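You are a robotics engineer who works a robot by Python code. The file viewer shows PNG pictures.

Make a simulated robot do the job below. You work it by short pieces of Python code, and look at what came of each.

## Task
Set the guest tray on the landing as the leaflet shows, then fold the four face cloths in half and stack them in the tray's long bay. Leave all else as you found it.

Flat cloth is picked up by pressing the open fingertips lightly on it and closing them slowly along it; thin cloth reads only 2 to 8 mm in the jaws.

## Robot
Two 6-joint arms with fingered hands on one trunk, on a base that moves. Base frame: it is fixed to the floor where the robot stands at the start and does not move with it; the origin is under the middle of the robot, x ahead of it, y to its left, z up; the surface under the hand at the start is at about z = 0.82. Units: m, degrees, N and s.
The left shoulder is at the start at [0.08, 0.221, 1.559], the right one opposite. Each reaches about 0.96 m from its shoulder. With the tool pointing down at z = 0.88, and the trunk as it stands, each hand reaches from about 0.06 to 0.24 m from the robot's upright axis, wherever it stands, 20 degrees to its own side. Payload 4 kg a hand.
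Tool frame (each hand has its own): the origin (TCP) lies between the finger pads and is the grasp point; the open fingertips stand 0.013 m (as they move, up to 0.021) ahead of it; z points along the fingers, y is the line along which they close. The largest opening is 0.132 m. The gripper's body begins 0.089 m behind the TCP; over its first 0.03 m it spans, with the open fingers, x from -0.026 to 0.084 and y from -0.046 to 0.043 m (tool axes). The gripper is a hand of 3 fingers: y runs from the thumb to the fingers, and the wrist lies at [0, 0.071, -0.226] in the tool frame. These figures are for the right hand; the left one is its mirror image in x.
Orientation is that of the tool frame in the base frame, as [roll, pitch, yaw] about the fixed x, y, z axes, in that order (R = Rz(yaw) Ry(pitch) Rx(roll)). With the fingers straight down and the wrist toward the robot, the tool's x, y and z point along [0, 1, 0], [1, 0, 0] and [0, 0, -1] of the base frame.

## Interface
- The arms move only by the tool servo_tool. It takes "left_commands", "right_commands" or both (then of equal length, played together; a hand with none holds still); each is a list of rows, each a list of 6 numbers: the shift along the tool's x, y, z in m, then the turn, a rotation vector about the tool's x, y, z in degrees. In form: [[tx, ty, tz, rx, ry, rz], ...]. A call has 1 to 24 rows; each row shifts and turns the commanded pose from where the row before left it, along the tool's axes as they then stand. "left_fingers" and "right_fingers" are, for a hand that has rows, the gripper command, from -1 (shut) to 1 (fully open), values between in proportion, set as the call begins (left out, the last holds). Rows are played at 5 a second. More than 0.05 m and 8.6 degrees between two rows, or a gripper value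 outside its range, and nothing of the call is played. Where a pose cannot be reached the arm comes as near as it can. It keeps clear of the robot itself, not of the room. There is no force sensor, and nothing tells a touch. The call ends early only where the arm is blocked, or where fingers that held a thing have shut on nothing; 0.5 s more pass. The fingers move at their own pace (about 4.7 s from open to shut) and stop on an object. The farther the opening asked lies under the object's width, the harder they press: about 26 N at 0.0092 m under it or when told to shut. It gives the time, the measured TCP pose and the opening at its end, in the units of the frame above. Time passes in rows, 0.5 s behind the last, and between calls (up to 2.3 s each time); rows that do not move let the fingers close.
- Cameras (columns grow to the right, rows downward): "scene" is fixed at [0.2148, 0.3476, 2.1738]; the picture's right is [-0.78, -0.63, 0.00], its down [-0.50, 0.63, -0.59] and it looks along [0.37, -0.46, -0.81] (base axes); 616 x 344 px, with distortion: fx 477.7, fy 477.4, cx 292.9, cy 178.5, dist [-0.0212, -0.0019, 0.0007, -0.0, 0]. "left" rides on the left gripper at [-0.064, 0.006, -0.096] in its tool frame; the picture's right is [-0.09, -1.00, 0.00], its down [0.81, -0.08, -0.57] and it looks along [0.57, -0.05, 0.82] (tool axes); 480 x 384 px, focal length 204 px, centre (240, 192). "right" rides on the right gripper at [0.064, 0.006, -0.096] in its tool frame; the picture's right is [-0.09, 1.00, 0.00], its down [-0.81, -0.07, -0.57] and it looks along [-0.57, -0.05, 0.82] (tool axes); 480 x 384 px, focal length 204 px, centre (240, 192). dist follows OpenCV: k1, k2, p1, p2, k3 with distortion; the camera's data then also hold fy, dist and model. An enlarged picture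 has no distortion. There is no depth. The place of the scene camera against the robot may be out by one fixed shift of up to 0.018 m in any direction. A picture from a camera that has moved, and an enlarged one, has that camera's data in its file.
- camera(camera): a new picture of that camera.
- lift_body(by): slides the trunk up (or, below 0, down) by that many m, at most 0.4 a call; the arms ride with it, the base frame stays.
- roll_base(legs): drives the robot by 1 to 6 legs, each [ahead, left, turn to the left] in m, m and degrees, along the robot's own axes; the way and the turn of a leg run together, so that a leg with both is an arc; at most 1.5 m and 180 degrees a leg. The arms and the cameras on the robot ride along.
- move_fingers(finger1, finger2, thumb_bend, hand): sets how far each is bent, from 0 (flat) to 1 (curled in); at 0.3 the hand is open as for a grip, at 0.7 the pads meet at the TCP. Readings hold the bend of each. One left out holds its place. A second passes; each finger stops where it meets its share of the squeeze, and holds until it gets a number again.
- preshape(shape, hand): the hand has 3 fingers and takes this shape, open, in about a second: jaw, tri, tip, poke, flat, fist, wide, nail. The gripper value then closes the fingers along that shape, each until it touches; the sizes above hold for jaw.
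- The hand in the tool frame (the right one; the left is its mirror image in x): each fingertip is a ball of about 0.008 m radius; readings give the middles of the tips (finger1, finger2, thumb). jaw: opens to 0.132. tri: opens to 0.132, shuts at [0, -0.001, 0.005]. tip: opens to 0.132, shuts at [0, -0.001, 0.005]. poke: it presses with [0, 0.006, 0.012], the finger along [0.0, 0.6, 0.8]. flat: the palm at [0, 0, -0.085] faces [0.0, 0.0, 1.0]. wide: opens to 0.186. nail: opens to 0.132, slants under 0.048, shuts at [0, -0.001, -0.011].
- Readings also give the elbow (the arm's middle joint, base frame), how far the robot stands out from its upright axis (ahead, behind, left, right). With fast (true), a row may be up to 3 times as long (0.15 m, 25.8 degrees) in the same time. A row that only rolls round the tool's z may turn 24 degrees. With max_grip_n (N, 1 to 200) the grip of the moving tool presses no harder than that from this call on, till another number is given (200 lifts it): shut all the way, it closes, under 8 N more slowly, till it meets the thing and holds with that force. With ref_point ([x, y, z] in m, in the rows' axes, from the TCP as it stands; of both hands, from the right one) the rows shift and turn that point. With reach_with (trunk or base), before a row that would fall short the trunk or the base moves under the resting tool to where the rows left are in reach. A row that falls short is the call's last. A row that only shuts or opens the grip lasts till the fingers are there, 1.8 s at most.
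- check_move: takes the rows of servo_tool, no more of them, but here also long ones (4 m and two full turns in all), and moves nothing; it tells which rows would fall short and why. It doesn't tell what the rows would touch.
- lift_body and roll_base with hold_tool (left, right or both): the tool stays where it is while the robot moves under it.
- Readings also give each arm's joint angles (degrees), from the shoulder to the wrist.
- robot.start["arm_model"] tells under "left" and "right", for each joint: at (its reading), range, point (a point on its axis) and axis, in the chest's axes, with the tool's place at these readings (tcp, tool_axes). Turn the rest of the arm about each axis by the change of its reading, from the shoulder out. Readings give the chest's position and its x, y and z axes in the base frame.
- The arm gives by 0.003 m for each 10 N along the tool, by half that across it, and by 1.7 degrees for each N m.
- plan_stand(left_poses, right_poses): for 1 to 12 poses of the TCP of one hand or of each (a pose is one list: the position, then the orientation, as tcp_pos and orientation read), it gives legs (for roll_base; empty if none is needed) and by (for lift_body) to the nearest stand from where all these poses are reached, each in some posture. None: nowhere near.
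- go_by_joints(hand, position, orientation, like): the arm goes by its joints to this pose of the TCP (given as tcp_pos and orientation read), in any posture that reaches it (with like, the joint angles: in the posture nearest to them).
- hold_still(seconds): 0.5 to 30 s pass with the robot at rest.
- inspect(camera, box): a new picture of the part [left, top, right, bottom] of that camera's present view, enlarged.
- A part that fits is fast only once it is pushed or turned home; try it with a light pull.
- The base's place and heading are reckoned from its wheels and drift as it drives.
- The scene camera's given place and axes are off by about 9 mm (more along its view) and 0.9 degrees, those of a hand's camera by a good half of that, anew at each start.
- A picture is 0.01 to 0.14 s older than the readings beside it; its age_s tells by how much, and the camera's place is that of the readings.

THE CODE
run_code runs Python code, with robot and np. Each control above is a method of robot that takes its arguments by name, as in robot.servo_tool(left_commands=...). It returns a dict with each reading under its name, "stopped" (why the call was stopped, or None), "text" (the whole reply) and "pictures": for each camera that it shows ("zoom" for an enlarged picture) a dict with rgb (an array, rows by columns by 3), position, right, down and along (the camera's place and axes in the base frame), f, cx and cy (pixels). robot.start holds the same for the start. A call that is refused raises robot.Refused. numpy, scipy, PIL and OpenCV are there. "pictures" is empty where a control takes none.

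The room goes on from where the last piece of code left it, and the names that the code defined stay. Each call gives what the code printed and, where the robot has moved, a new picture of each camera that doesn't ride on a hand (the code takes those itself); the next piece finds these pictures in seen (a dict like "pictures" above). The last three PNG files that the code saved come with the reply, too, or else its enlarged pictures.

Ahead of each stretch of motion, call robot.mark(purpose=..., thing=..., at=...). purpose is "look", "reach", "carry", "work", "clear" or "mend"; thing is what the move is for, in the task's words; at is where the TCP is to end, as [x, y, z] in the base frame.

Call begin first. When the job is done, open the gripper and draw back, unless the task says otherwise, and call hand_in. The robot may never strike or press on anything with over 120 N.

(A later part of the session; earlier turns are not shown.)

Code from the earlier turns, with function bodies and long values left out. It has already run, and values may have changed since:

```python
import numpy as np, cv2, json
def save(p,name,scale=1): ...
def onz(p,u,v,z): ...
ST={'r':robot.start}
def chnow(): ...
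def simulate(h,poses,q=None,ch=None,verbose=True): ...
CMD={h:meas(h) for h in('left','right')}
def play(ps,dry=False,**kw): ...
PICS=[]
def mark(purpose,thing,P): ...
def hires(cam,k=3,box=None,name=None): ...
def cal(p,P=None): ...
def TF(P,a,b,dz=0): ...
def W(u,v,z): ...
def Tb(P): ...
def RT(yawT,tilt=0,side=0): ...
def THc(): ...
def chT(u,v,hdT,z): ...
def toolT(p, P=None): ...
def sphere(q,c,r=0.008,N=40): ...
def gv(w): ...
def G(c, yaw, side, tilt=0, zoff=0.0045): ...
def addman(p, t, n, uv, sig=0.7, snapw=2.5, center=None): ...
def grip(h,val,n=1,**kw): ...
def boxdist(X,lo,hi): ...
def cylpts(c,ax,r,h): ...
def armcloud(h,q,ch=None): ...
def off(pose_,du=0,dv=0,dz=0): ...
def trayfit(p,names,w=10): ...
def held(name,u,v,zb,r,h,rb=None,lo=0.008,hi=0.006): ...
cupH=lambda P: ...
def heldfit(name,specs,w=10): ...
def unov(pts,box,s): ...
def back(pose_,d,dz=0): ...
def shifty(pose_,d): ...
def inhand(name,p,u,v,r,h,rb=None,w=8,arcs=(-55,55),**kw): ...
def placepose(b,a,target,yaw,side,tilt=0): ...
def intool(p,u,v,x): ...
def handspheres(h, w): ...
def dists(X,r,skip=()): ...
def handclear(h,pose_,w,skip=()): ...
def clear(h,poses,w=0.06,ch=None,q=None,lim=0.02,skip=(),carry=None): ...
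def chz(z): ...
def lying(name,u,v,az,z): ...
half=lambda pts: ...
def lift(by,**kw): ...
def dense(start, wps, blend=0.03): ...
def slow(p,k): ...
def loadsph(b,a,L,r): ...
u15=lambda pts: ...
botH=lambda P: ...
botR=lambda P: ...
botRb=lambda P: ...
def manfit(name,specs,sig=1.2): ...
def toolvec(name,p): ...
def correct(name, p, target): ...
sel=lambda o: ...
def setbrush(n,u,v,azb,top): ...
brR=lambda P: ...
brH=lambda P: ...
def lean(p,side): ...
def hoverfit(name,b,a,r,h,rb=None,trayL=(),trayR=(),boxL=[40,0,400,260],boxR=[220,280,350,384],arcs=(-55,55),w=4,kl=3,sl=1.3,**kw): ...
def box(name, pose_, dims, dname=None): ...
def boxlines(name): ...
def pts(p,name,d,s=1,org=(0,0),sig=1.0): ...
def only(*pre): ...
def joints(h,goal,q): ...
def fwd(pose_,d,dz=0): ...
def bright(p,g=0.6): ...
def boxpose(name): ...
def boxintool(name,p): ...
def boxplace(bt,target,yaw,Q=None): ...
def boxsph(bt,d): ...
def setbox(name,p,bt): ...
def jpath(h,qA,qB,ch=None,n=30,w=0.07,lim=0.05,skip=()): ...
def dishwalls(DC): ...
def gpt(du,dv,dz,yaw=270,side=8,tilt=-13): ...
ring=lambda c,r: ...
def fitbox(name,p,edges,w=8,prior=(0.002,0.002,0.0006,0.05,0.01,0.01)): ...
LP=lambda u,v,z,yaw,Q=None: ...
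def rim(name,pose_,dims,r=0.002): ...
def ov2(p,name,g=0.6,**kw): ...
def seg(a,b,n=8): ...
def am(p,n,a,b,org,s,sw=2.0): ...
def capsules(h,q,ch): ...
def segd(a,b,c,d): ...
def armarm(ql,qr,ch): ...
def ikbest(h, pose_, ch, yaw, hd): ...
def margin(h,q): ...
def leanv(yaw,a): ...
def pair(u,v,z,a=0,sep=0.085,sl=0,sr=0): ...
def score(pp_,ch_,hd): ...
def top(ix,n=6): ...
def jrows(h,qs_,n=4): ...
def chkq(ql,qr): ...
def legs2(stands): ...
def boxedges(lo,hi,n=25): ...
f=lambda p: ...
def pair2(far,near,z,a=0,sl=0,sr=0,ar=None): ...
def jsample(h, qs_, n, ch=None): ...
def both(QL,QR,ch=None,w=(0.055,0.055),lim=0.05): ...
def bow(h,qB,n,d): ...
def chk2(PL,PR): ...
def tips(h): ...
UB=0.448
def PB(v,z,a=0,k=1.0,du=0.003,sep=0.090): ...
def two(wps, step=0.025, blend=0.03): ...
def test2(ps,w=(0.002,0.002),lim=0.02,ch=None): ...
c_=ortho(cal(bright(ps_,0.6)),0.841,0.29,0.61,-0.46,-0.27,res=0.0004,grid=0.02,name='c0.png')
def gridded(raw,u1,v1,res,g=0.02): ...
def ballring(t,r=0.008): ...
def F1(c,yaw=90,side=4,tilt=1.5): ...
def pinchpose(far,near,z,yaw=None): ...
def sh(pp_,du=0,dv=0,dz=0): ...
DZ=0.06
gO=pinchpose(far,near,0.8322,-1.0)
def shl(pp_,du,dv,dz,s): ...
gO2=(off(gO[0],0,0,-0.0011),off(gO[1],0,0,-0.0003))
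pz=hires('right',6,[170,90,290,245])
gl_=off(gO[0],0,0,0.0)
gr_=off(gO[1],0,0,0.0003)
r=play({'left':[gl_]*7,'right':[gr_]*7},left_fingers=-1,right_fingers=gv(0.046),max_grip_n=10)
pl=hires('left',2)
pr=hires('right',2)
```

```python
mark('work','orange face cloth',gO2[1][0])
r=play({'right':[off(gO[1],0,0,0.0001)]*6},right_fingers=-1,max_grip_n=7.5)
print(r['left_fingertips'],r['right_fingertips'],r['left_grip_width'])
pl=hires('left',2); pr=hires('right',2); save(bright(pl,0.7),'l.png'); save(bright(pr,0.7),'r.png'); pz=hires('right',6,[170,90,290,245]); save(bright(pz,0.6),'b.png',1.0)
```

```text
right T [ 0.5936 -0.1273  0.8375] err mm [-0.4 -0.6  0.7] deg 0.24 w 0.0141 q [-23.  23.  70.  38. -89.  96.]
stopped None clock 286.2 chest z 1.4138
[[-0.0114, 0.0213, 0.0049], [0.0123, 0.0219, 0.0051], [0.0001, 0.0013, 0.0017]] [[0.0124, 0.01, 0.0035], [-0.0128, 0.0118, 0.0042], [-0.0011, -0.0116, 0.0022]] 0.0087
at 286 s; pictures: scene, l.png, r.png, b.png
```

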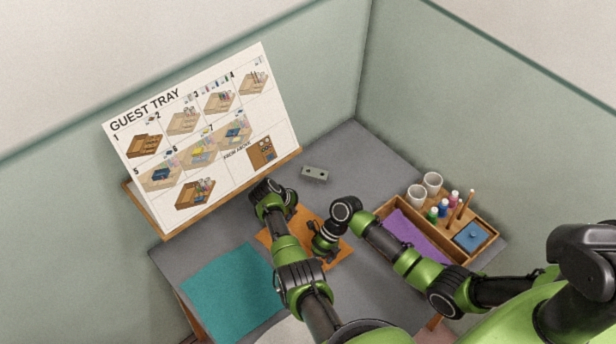

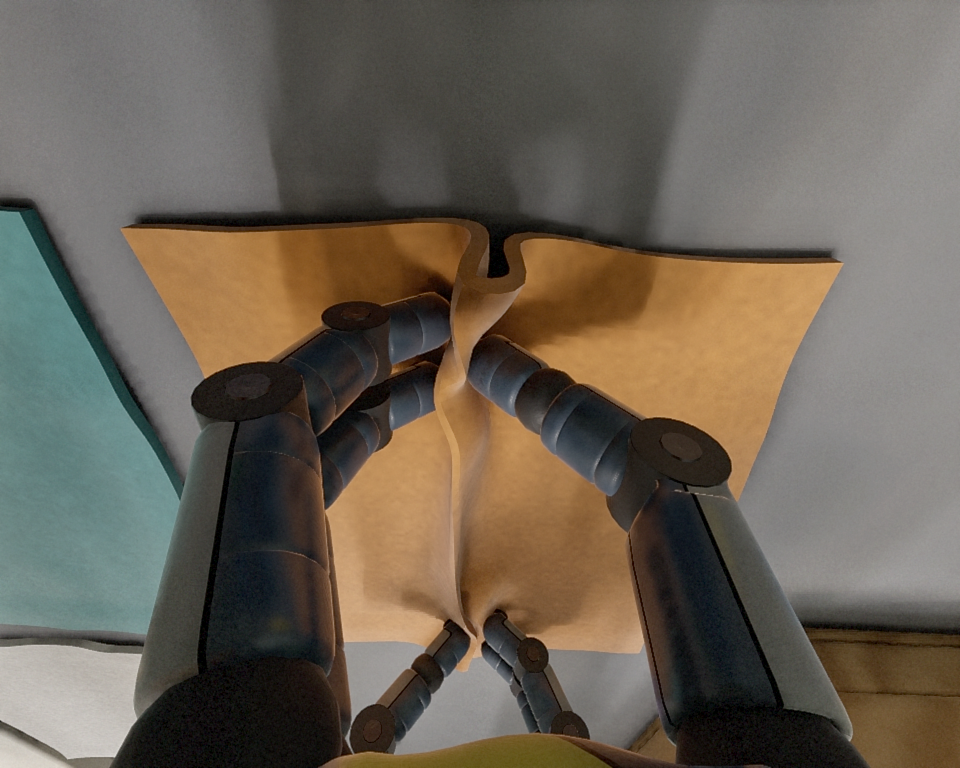

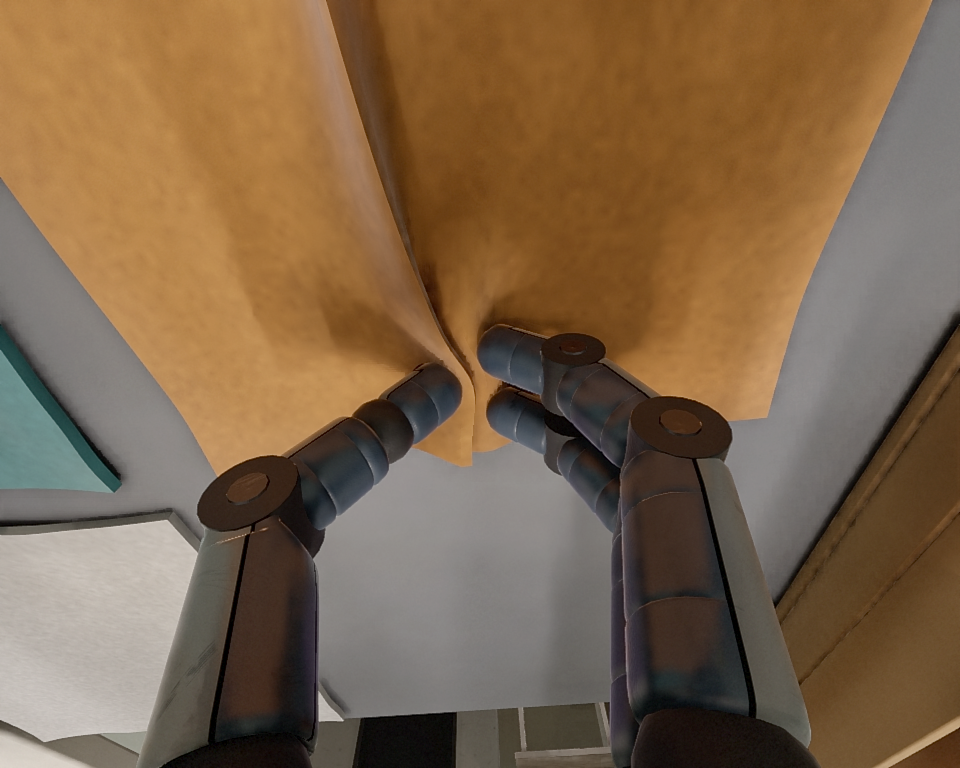

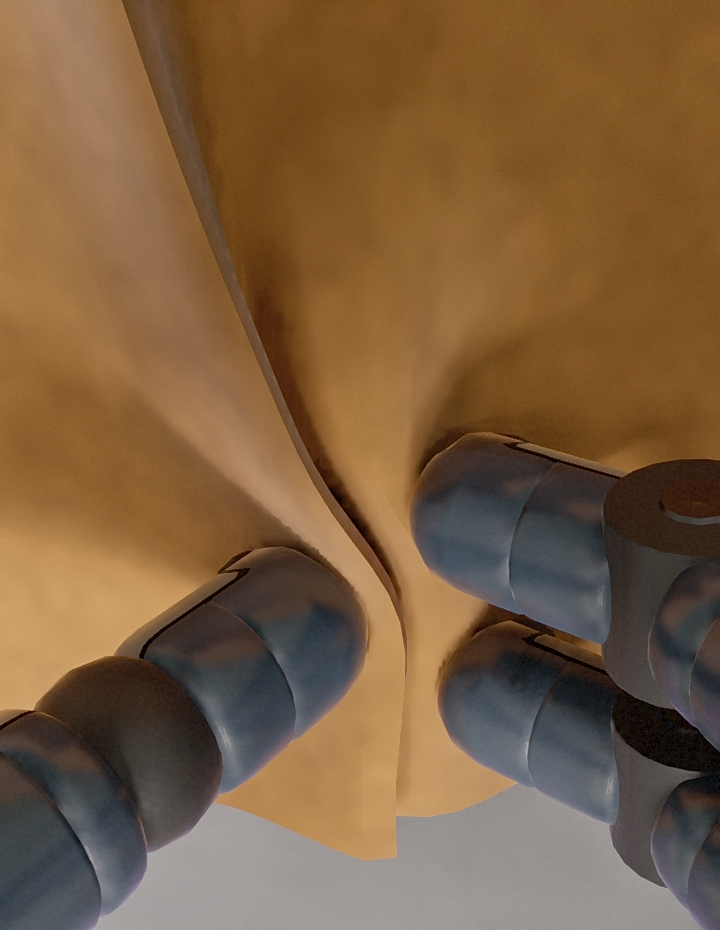

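```python
a_,b_=CMD['left'],CMD['right']
r=play({'left':[a_]*3+[off(a_,-0.002,0,0.004),off(a_,-0.005,0,0.009)],'right':[off(b_,0,0,-0.0005)]*3+[off(b_,-0.002,0,0.004),off(b_,-0.005,0,0.009)]},left_fingers=-1,right_fingers=-1,max_grip_n=14)
print(r['left_fingertips'],r['right_fingertips'],r['left_grip_width'])
pl=hires('left',2); pr=hires('right',2); save(bright(pl,0.7),'l.png'); save(bright(pr,0.7),'r.png'); pz=hires('right',6,[170,90,290,245]); save(bright(pz,0.6),'b.png',1.0)
```

```text
left T [ 0.7673 -0.1241  0.8456] err mm [ 0.3 -0.5 -0.1] deg 0.23 w 0.0087 q [ -4.  41.  41.  39. -70. 102.]
right T [ 0.588  -0.1269  0.846 ] err mm [-1.  -0.2  0.2] deg 0.33 w 0.0105 q [-23.  22.  73.  38. -90.  97.]
stopped None clock 287.7 chest z 1.4138
[[-0.0122, 0.0198, 0.0052], [0.012, 0.0205, 0.0036], [0.0001, 0.0013, 0.0017]] [[0.0123, 0.0084, 0.0032], [-0.0122, 0.0076, 0.0035], [-0.0002, -0.009, 0.0016]] 0.0087
at 288 s; pictures: scene, l.png, r.png, b.png
```

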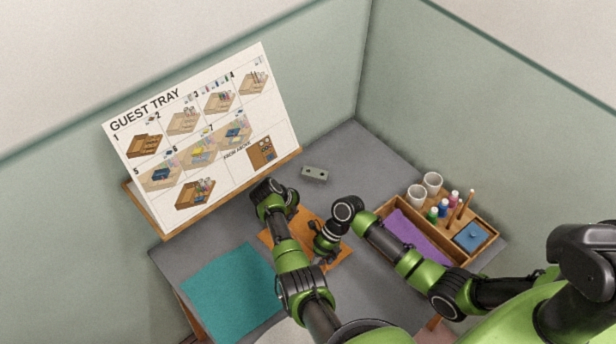

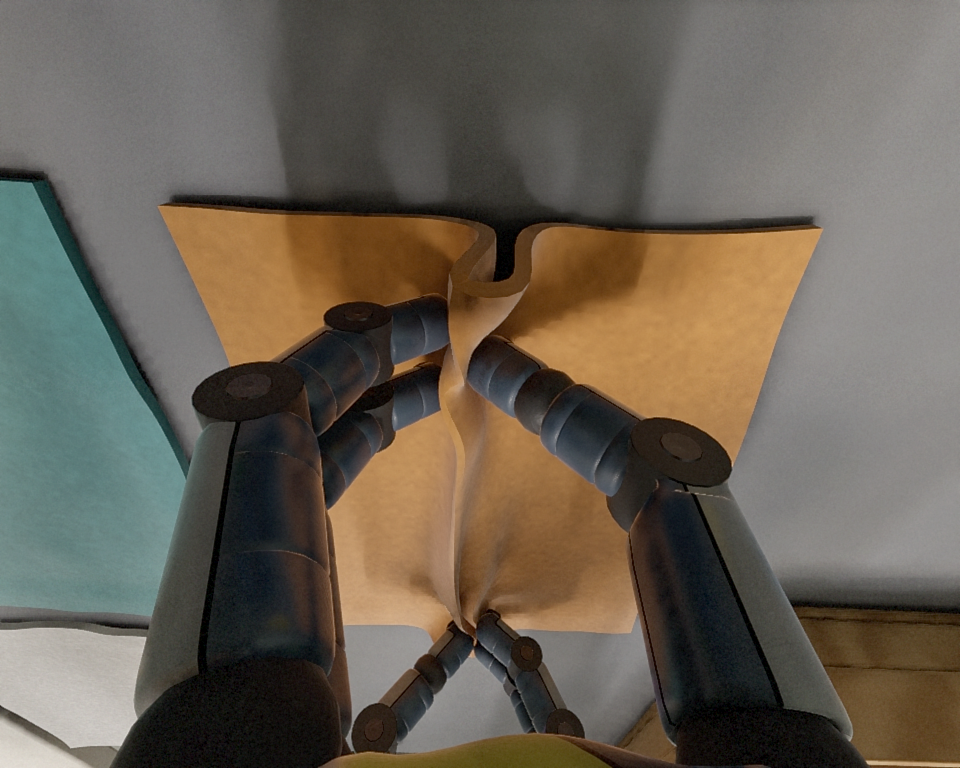

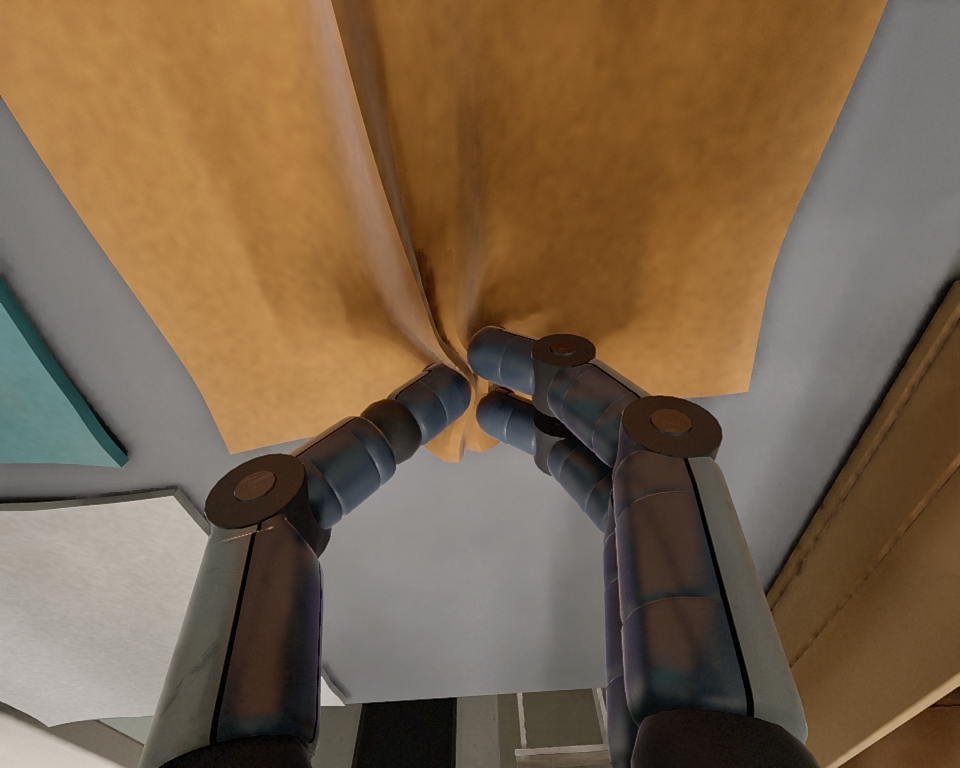

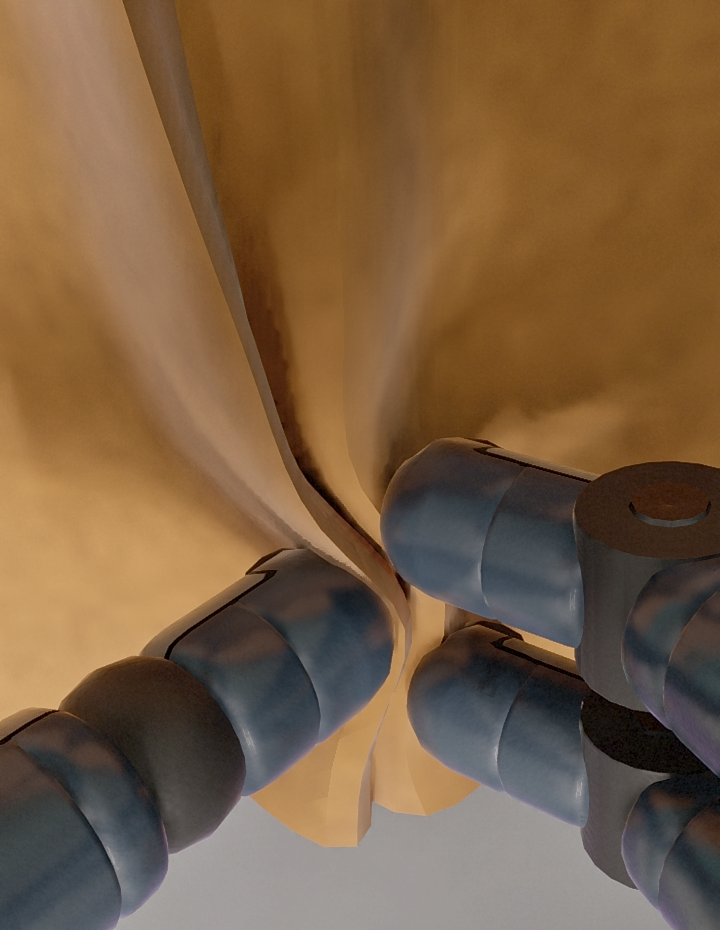

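```python
def pc(h): t=tips(h); return 0.5*(t[2]+0.5*(t[0]+t[1]))
cl,cr=cal(pl),cal(pr)
for h,c,ps in(('left',cl,((160,206),(822,229))),('right',cr,((230,454),(749,392)))):
    X=[onz(c,*p,0.8256) for p in ps]; m=pc(h); print(h,m.round(4),[x.round(4) for x in X],'top half %.4f bottom half %.4f'%(X[0][1]-m[1],m[1]-X[1][1]))
pp0=[p for p in PICS if p['cam']=='left' and abs(p['clock']-243.5)<0.2 and p['rgb'].shape[1]==960][0]; c=cal(pp0)
print('purple far',onz(c,124,224,0.8256).round(4),onz(c,846,278,0.8256).round(4),'pinch v -0.1357')
pp0=[p for p in PICS if p['cam']=='right' and abs(p['clock']-243.5)<0.2 and p['rgb'].shape[1]==960][0]; c=cal(pp0)
print('purple near',onz(c,226,465,0.8256).round(4),onz(c,733,439,0.8256).round(4),'pinch v -0.127')
```

```text
left [ 0.7675 -0.1133  0.8427] [array([ 0.8021, -0.0273,  0.8256]), array([ 0.8091, -0.2129,  0.8256])] top half 0.0860 bottom half 0.0995
right [ 0.5879 -0.1265  0.8435] [array([ 0.5527, -0.0248,  0.8256]), array([ 0.5604, -0.2277,  0.8256])] top half 0.1016 bottom half 0.1012
purple far [ 0.5361 -0.0329  0.8256] [ 0.5343 -0.2335  0.8256] pinch v -0.1357
purple near [ 0.2929 -0.0315  0.8256] [ 0.2813 -0.2251  0.8256] pinch v -0.127
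at 288 s; pictures: none, as the robot has not moved
```

```python
cur=(CMD['left'],CMD['right'])
def offp(pp_,du,dv,dz,sl=0,sr=0,dvl=0): return lean(off(pp_[0],du,dv+dvl,dz),sl),lean(off(pp_[1],du,dv,dz),sr)
psC=two([(offp(cur,-0.035,0,0.012,-5),1.2),(offp(cur,-0.075,0,0.036,-6,0,-0.005),1),(offp(cur,-0.105,-0.003,0.056,-5,2,-0.010),1)],step=0.022,blend=0.02)
test2(psC,lim=0.035)
QL,_=simulate('left',psC['left'],verbose=False); QR,_=simulate('right',psC['right'],verbose=False); both(QL[-1:],QR[-1:],ch=chz(1.474),w=(0.01,0.01),lim=0.06)
```

```text
left ik err 0.0001 max dq 9 qend [-12.  21.  84.  32. -81. 119.] qmin [-12.  21.  45.  32. -81. 104.] qmax [ -5.  39.  84.  38. -70. 119.] elbow zmin 1.08 vmin 0.08 wrist vmin -0.069
right ik err 0.0001 max dq 5 qend [ -24.    6.  104.   39. -101.  106.] qmin [ -24.    6.   74.   39. -101.   98.] qmax [-23.  22. 104.  39. -91. 106.] elbow zmin 1.05 vmin -0.22 wrist vmin -0.196
8 rows
arm-arm 0.037 ('fl', 'cam', 4) {('l', 'drum', 'shelf'): (0.015, 0), ('l', 'fore', 'shelf'): (0.034, 0), ('l', 'hand', 'table'): (0.011, 0), ('r', 'hand', 'table'): (0.011, 0)}
every row is in reach

arm-arm 0.042 ('fl', 'cam', 0) {}
at 288 s; pictures: scene
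```

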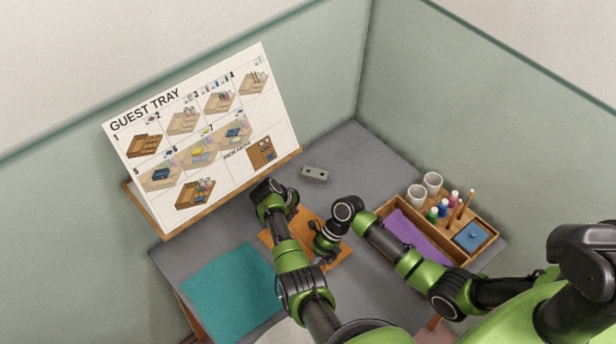

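```python
mark('work','orange face cloth',psC['left'][-1][0]+[0,0,DZ])
r=play(psC)
if not r['stopped']: r=lift(DZ)
print(r['left_fingertips'],r['right_fingertips'])
pl=hires('left',2); pr=hires('right',2); save(bright(pl,0.7),'l.png'); save(bright(pr,0.7),'r.png'); ps_=hires('scene',5,[270,170,420,300]); save(bright(ps_,0.7),'s.png')
```

```text
left T [ 0.6619 -0.1368  0.9016] err mm [-0.1 -0.3 -0.1] deg 0.32 w 0.0087 q [-11.  20.  86.  32. -81. 119.]
right T [ 0.4832 -0.1305  0.902 ] err mm [-0.8 -0.8  0.2] deg 0.11 w 0.0102 q [ -24.    6.  105.   39. -101.  106.]
stopped None clock 290.1 chest z 1.4138
left T [ 0.662  -0.1365  0.9611] err mm [ 0.   0.1 -0.6] deg 0.23 w 0.0087 q [-11.  20.  85.  32. -81. 119.]
right T [ 0.4834 -0.1299  0.9617] err mm [-0.6 -0.2 -0.1] deg 0.15 w 0.0102 q [ -24.    6.  104.   39. -101.  106.]
stopped None clock 291.4 chest z 1.4741
[[-0.0122, 0.0198, 0.0052], [0.012, 0.0205, 0.0036], [0.0001, 0.0013, 0.0017]] [[0.0123, 0.0084, 0.0032], [-0.0122, 0.0076, 0.0035], [-0.0002, -0.009, 0.0016]]
at 295 s; pictures: scene, l.png, r.png, s.png
```

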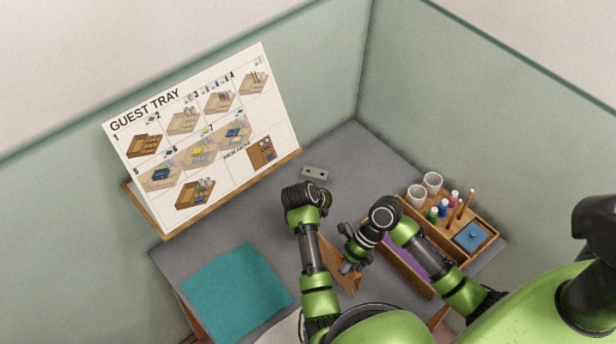

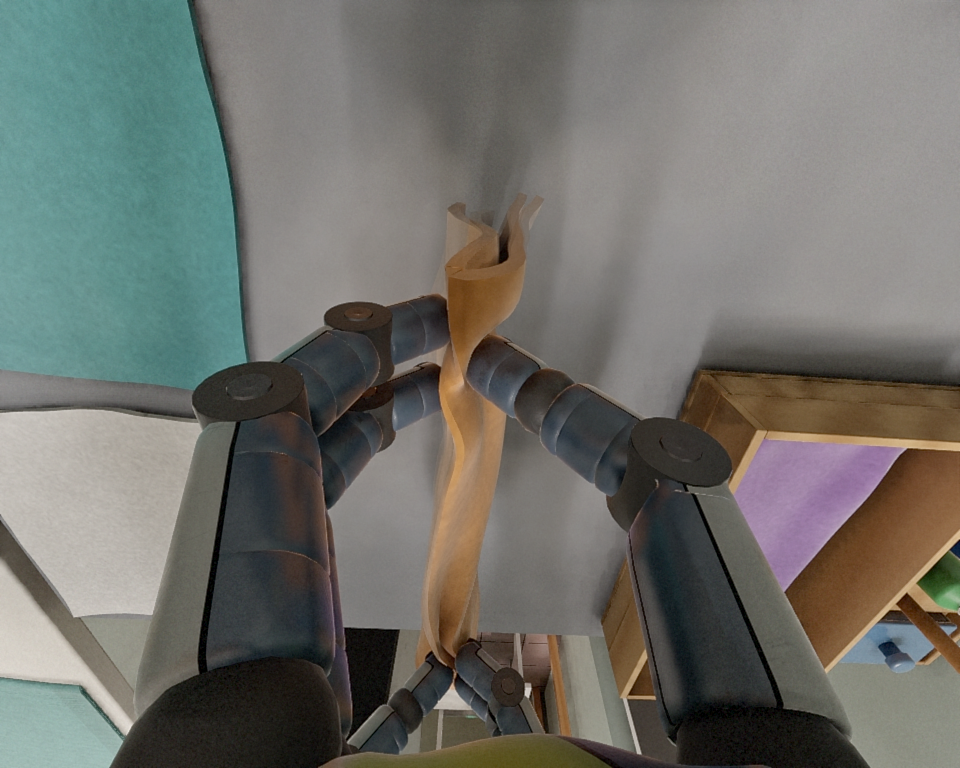

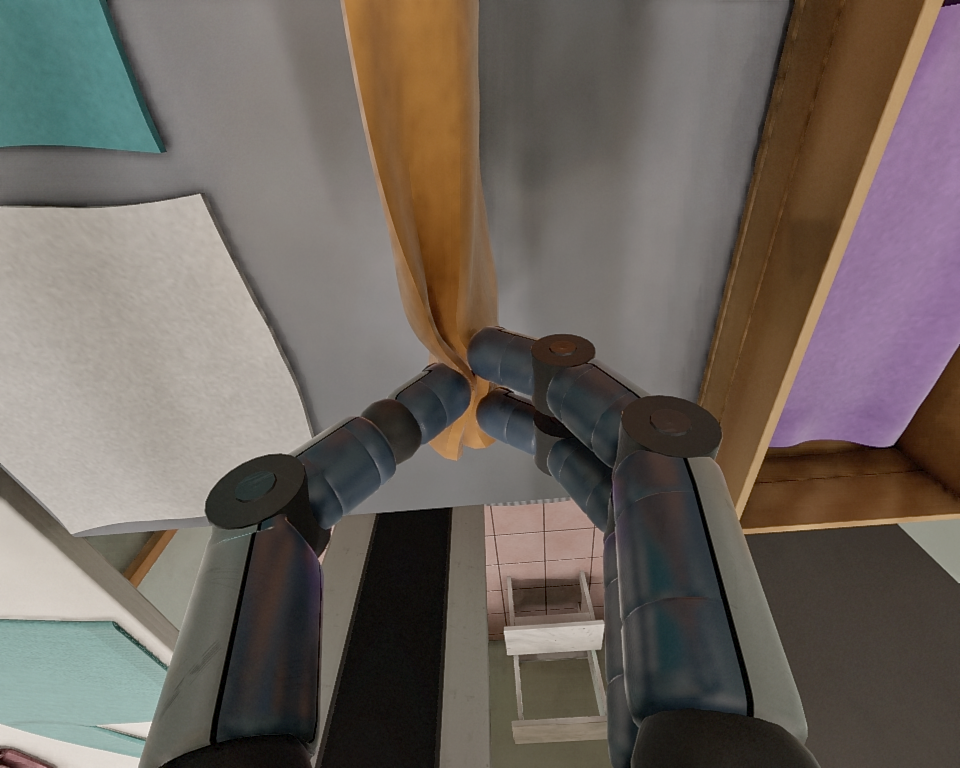

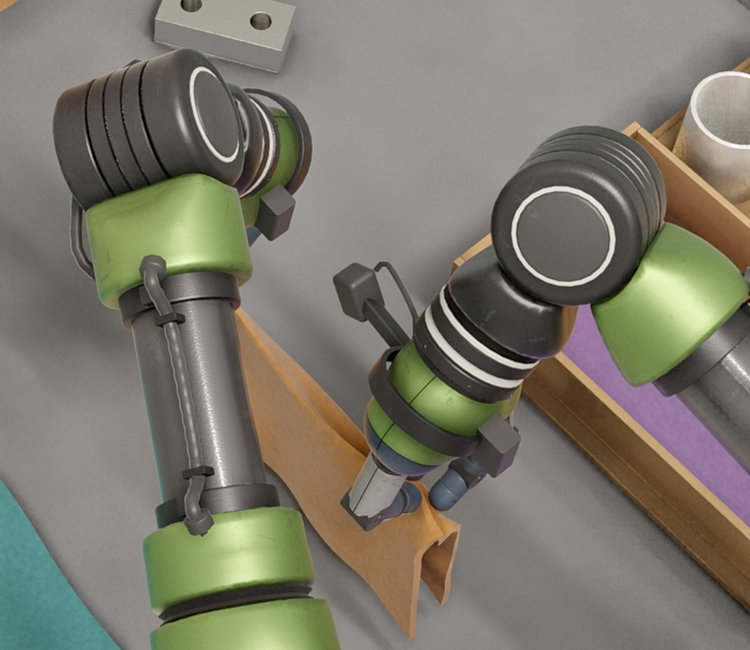

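```python
def pcT(h): t=np.array(ST['r'][h+'_fingertips']); return 0.5*(t[2]+0.5*(t[0]+t[1]))
PCL,PCR=pcT('left'),pcT('right'); SEP=0.5*np.linalg.norm((pc('left')-pc('right'))[:2]); print(PCL,PCR,SEP)
def PB(v,z,a=0,k=1.0,du=0.003,al=0,dvl=0):
    RL=RT(90,a+al,-8*k); RR=RT(270-8*k,-a,8*k)
    return (W(UB+du+SEP,v+dvl,z)-RL@PCL,RL),(W(UB+du-SEP,v,z)-RR@PCR,RR)
def handsph2(h,tips_):
    s=1 if h=='right' else -1; S=[]
    for (x,y,z),sg,r in zip(tips_,(1,1,-1),(0.0085,0.0085,0.010)):
        t=sg*y; yd=np.interp(t,[-0.005,0.008,0.032,0.051,0.074],[0.0135,0.024,0.043,0.056,0.067]); zd=np.interp(t,[0.008,0.032,0.051,0.074],[-0.013,-0.0165,-0.0207,-0.0217]); yk=np.interp(t,[-0.005,0.008,0.032,0.051,0.074],[0.031,0.036,0.049,0.0545,0.0545])
        J=np.array([[x,y,z],[x,sg*yd,zd],[x,sg*yk,-0.051],[x,sg*0.035,-0.09]])
        for i in range(3):
            for a in np.linspace(0,1,8,endpoint=False): S.append([*(J[i]+a*(J[i+1]-J[i])),0.008 if i==0 and a<0.3 else r+0.001])
    return np.array(S)
def divc(h,p,tips_=None,w=None):
    if tips_ is None: tips_=ST['r'][h+'_fingertips'] if w is None else [[0.012,w/2+0.008,0.005],[-0.012,w/2+0.008,0.005],[0,-w/2-0.009,0.004]]
    S=handsph2(h,tips_); d=dists(Tb(S[:,:3]@p[1].T+p[0]),S[:,3]); return round(d['divider'],4),round(d['cup1'],4)
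for al,dvl in((0,0),(5,0),(5,0.004),(0,0.006)):
    pp_=PB(-0.393,0.8645,2,al=al,dvl=dvl); print(al,dvl,[(divc(h,p),divc(h,p,w=0.021)) for h,p in zip(('left','right'),pp_)],round(score(pp_,chnow(),-18)[0],3))
```

```text
[-1.28749008e-19  1.07250000e-02  3.05000000e-03] [-7.500e-05 -5.000e-04  2.475e-03] 0.08957156730110098
0 0 [((0.0051, 0.0168), (-0.0077, 0.0076)), ((0.0102, 0.1572), (0.0038, 0.156))] 0.022
5 0 [((0.0088, 0.0217), (-0.0044, 0.0126)), ((0.0102, 0.1572), (0.0038, 0.156))] 0.022
5 0.004 [((0.0127, 0.0255), (-0.0006, 0.0164)), ((0.0102, 0.1572), (0.0038, 0.156))] 0.022
0 0.006 [((0.0107, 0.0225), (-0.0019, 0.0132)), ((0.0102, 0.1572), (0.0038, 0.156))] 0.022
at 295 s; pictures: none, as the robot has not moved
```

```python
kw=dict(al=3,dvl=0.003)
ps=two([(PB(-0.165,0.958,3,0.5,du=0.03),1),(PB(-0.215,0.957,6,0.6,**kw),1),(PB(-0.285,0.952,10,0.9,**kw),1.15),(PB(-0.335,0.912,10,**kw),1.35),(PB(-0.359,0.883,7,**kw),1.7),(PB(-0.375,0.869,5,**kw),2.2),(PB(-0.393,0.8645,2,**kw),2.2)],step=0.026)
test2(ps,lim=0.012)
mark('carry','orange face cloth',ps['left'][-1][0])
r=play(ps)
pl=hires('left',2); pr=hires('right',2); save(bright(pl,0.7),'l.png'); save(bright(pr,0.7),'r.png'); ps_=hires('scene',5,[340,180,470,310]); save(bright(ps_,0.7),'s.png')
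```

```text
left ik err 0.0000 max dq 6 qend [-40.  38.  39.  28. -37. 129.] qmin [-40.  10.  39.  28. -81. 120.] qmax [-12.  38.  97.  32. -37. 132.] elbow zmin 1.11 vmin -0.03 wrist vmin -0.311
right ik err 0.0000 max dq 4 qend [  22.   -7.  102.   37. -108.   63.] qmin [ -23.  -14.  102.   32. -108.   63.] qmax [  22.    5.  125.   39. -101.  106.] elbow zmin 1.10 vmin -0.23 wrist vmin -0.451
20 rows
arm-arm 0.043 ('fl', 'cam', 0) {('l', 'hand', 'divider'): (0.004, 19), ('r', 'hand', 'divider'): (0.01, 19)}
every row is in reach

left T [ 0.54   -0.4016  0.8687] err mm [-0.1 -1.2  0.3] deg 0.14 w 0.009 q [-40.  36.  42.  27. -38. 131.]
right T [ 0.3603 -0.3942  0.8676] err mm [-0.8 -0.8  0.6] deg 0.26 w 0.0099 q [  22.   -7.  103.   38. -109.   63.]
stopped None clock 300.3 chest z 1.4739
at 300 s; pictures: scene, l.png, r.png, s.png
```

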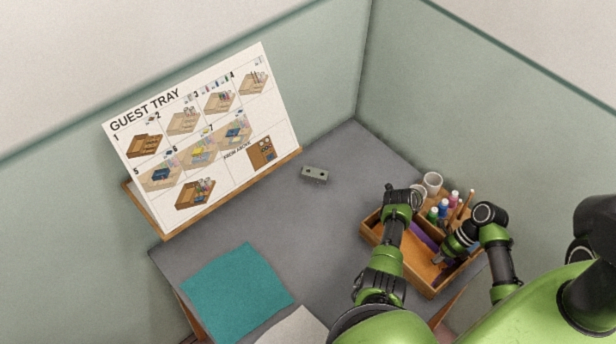

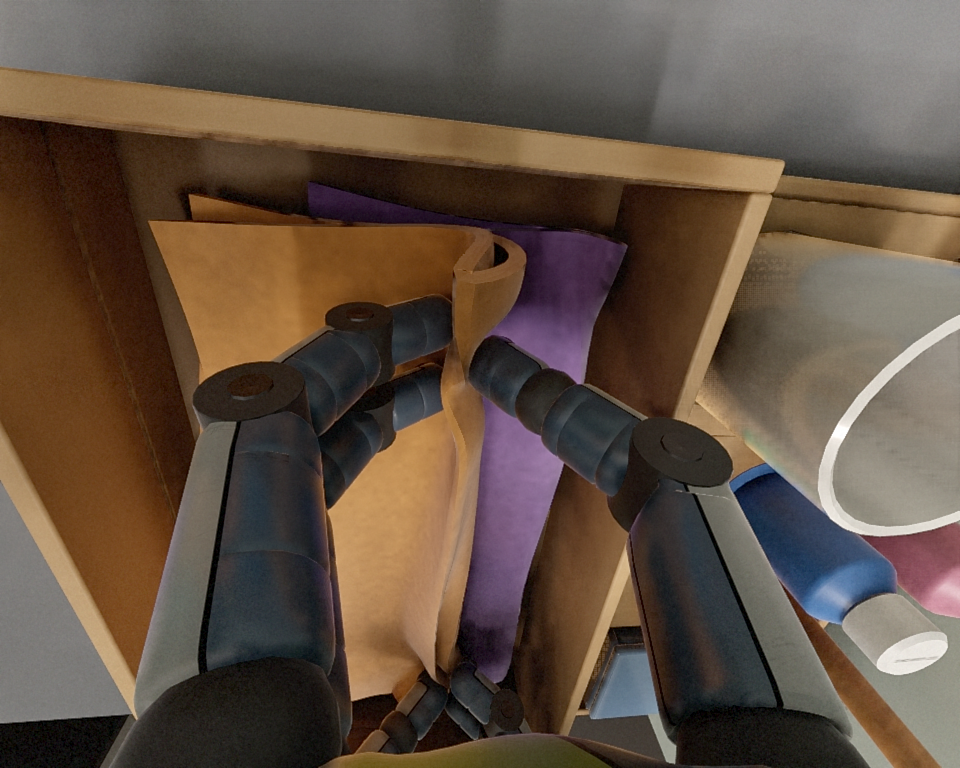

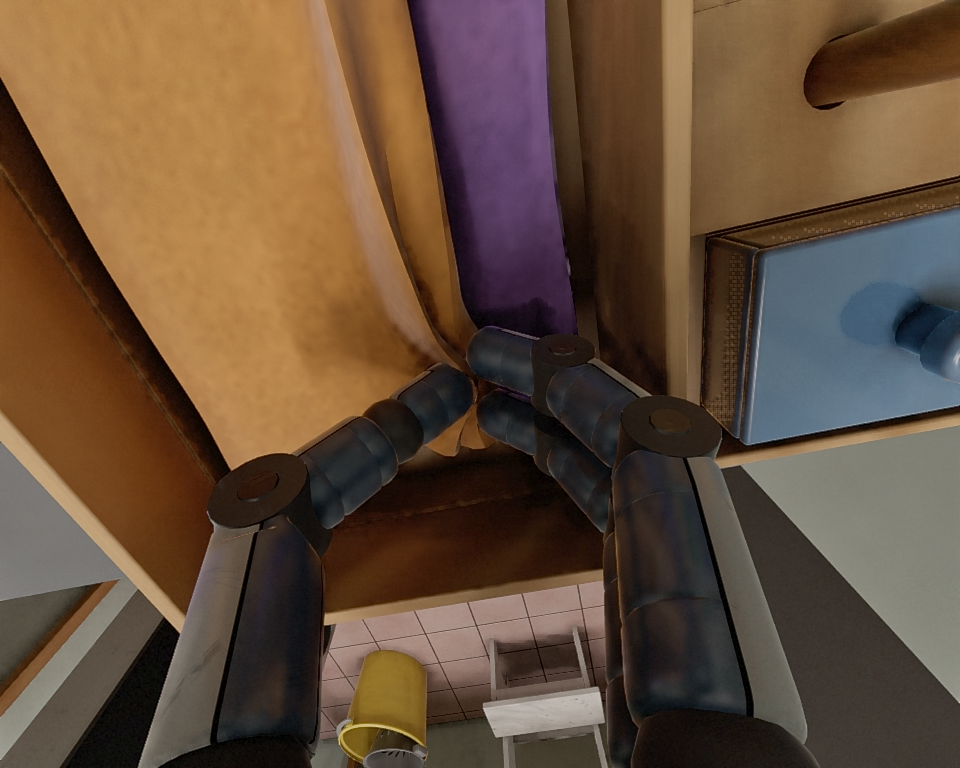

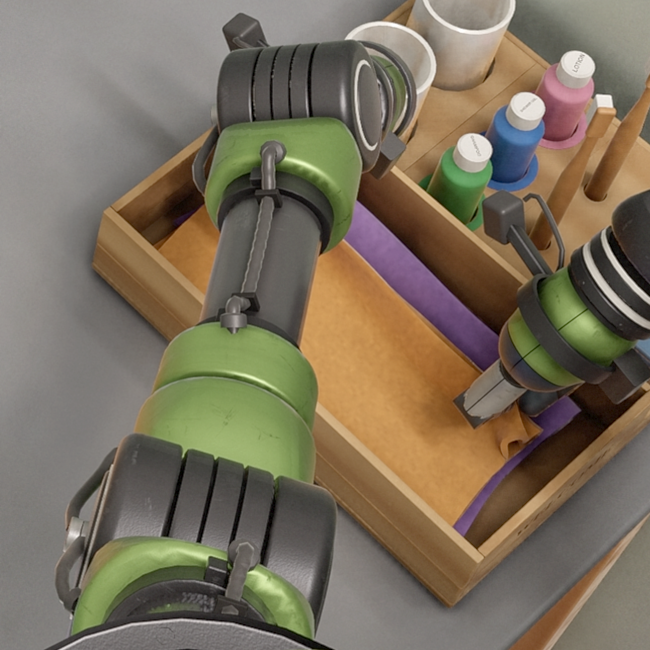

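```python
def PT(v,z,a=0,al=0,dvl=0,du=0.003):   # by the tool's middle, for the open hands
    return G((UB+du+SEP,v+dvl,z),90,-8,a+al),G((UB+du-SEP,v,z),262,8,-a)
pp_=PT(-0.3925,0.8655,3,al=2,dvl=-0.0015); print([divc(h,p,w=0.021) for h,p in zip(('left','right'),pp_)])
mark('clear','orange face cloth',PT(-0.385,0.935,14)[0][0])
r=play({'left':[pp_[0]]*4,'right':[pp_[1]]*4},left_fingers=gv(0.021),right_fingers=gv(0.021))
print(r['left_fingertips'],r['right_fingertips'])
pl=hires('left',2); pr=hires('right',2); save(bright(pl,0.7),'l.png'); save(bright(pr,0.7),'r.png'); ps_=hires('scene',5,[340,180,470,310]); save(bright(ps_,0.7),'s.png')
```

```text
[(0.004, 0.0199), (0.006, 0.1567)]
left T [ 0.5404 -0.3942  0.8702] err mm [ 0.5 -0.6  0.3] deg 0.24 w 0.0219 q [-40.  34.  45.  26. -39. 131.]
right T [ 0.36   -0.3927  0.8702] err mm [-0.8 -0.6  0.2] deg 0.27 w 0.0213 q [  21.   -8.  104.   37. -108.   64.]
stopped None clock 301.3 chest z 1.4739
[[-0.012, 0.0177, 0.0055], [0.011, 0.0184, 0.0051], [-0.0004, -0.0203, 0.0046]] [[0.0117, 0.0192, 0.0041], [-0.0117, 0.0178, 0.0046], [0.0009, -0.0205, 0.0038]]
at 302 s; pictures: scene, l.png, r.png, s.png
```

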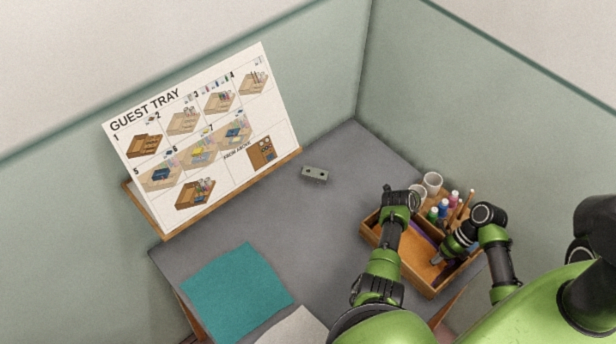

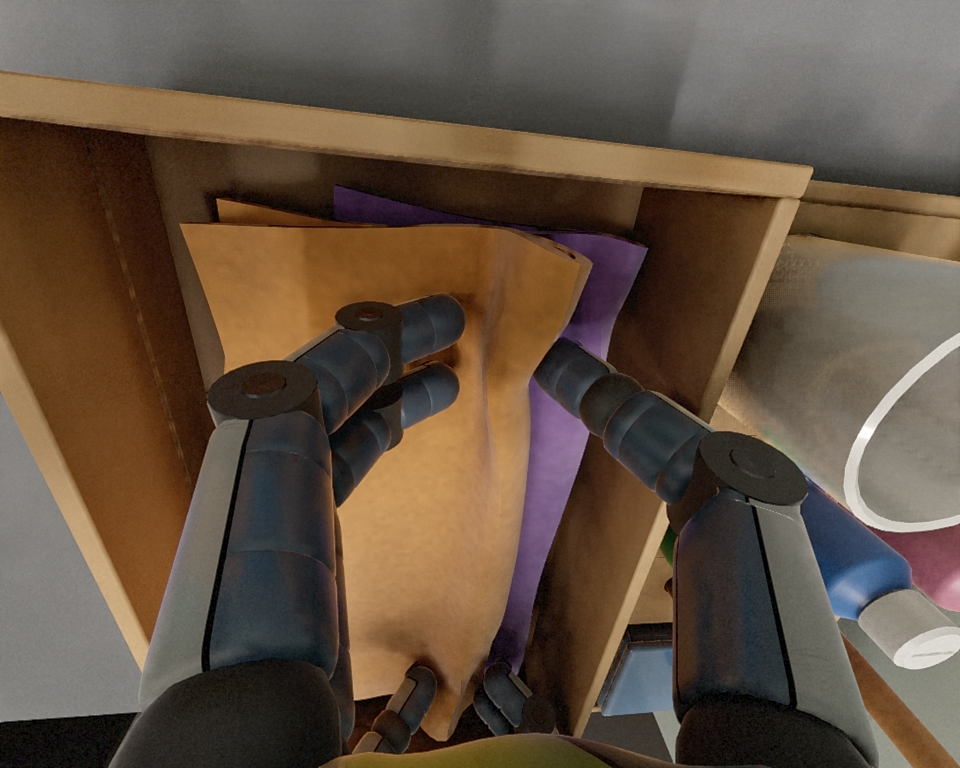

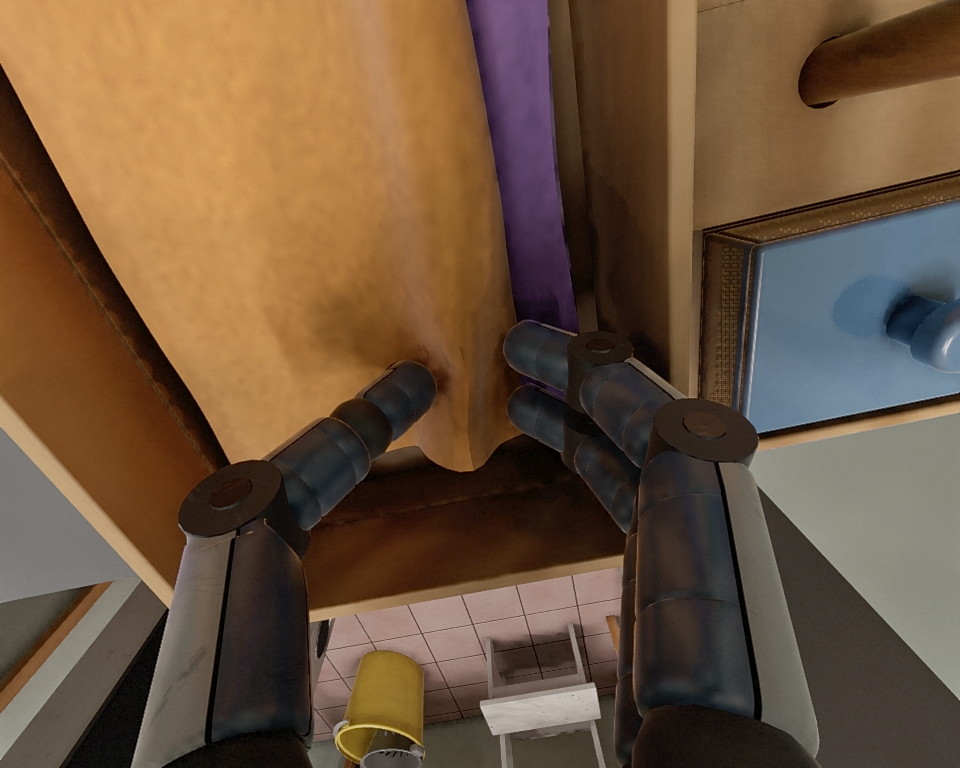

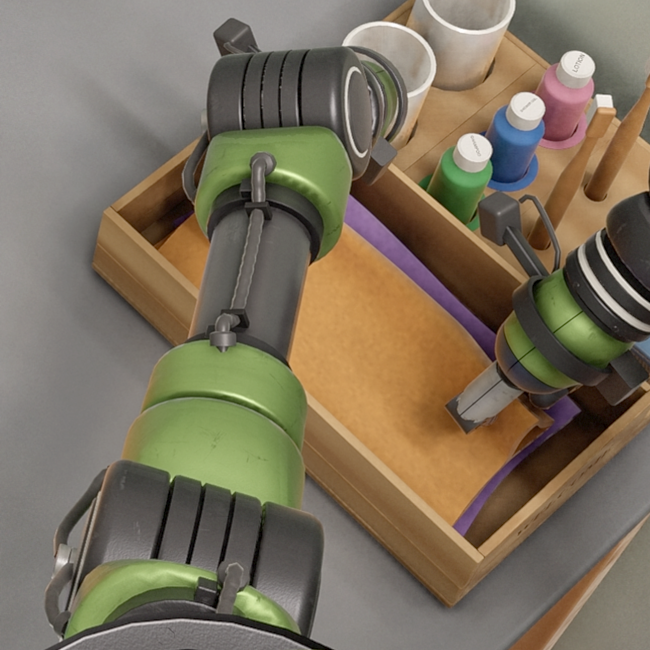

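```python
wps=[(PT(-0.403,0.8675,15),1.5),(PT(-0.411,0.877,21),1.5),(PT(-0.409,0.90,20),1.3),(PT(-0.385,0.94,15),1)]
ps=two(wps,step=0.028,blend=0.012); test2(ps,w=(0.021,0.021),lim=0.012)
c_=[min(divc(h,p,w=0.021)) for h in ps for p in ps[h]]; print(min(c_)); assert min(c_)>0.002
r=play(ps)
pl=hires('left',2); pr=hires('right',2); save(bright(pl,0.7),'l.png'); save(bright(pr,0.7),'r.png'); ps_=hires('scene',5,[340,180,470,310]); save(bright(ps_,0.7),'s.png')
```

```text
left ik err 0.0001 max dq 8 qend [-37.  25.  70.  31. -47. 132.] qmin [-39.  25.  44.  28. -47. 114.] qmax [-37.  35.  70.  48. -32. 132.] elbow zmin 1.15 vmin -0.02 wrist vmin -0.300
right ik err 0.0000 max dq 4 qend [  12.  -10.  120.   28. -111.   74.] qmin [  12.  -10.  104.   21. -111.   64.] qmax [  20.   -7.  120.   36. -100.   74.] elbow zmin 1.10 vmin -0.23 wrist vmin -0.442
10 rows
arm-arm 0.044 ('fl', 'cam', 6) {('l', 'hand', 'divider'): (-0.0, 5), ('r', 'hand', 'divider'): (0.001, 5)}
every row is in reach

-0.0007
Traceback (most recent call last):
  File "code189", line 3, in <module>
    c_=[min(divc(h,p,w=0.021)) for h in ps for p in ps[h]]; print(min(c_)); assert min(c_)>0.002
                                                                                   ^^^^^^^^^^^^^
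AssertionError
at 302 s; pictures: scene
```

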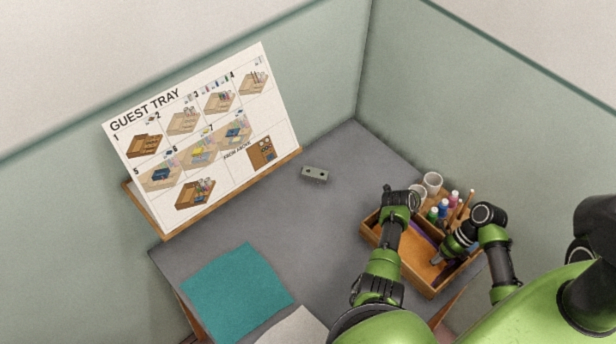

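```python
wps=[(PT(-0.400,0.8675,15),1.5),(PT(-0.4065,0.876,22),1.5),(PT(-0.406,0.90,20),1.3),(PT(-0.385,0.94,15),1)]
ps=two(wps,step=0.028,blend=0.012); test2(ps,w=(0.021,0.021),lim=0.012)
c_=[min(divc(h,p,w=0.021)) for h in ps for p in ps[h]]; print(min(c_)); assert min(c_)>0.002
r=play(ps)
pl=hires('left',2); pr=hires('right',2); save(bright(pl,0.7),'l.png'); save(bright(pr,0.7),'r.png'); ps_=hires('scene',5,[340,180,470,310]); save(bright(ps_,0.7),'s.png')
```

```text
left ik err 0.0001 max dq 8 qend [-37.  25.  70.  31. -47. 132.] qmin [-39.  25.  44.  28. -47. 111.] qmax [-37.  35.  70.  51. -32. 132.] elbow zmin 1.15 vmin -0.02 wrist vmin -0.300
right ik err 0.0000 max dq 4 qend [  12.  -10.  120.   28. -111.   74.] qmin [  11.  -11.  104.   20. -111.   64.] qmax [ 20.  -7. 120.  36. -99.  74.] elbow zmin 1.10 vmin -0.23 wrist vmin -0.442
11 rows
arm-arm 0.044 ('fl', 'cam', 6) {('l', 'hand', 'divider'): (0.004, 6), ('r', 'hand', 'divider'): (0.005, 3)}
every row is in reach

0.0033
left T [ 0.5402 -0.3836  0.9447] err mm [0.3 0.2 0.4] deg 0.10 w 0.021 q [-37.  25.  71.  31. -47. 132.]
right T [ 0.3603 -0.3845  0.9443] err mm [-0.6 -0.7 -0. ] deg 0.18 w 0.0216 q [  12.  -10.  120.   28. -112.   74.]
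stopped None clock 304.2 chest z 1.4739
at 304 s; pictures: scene, l.png, r.png, s.png
```

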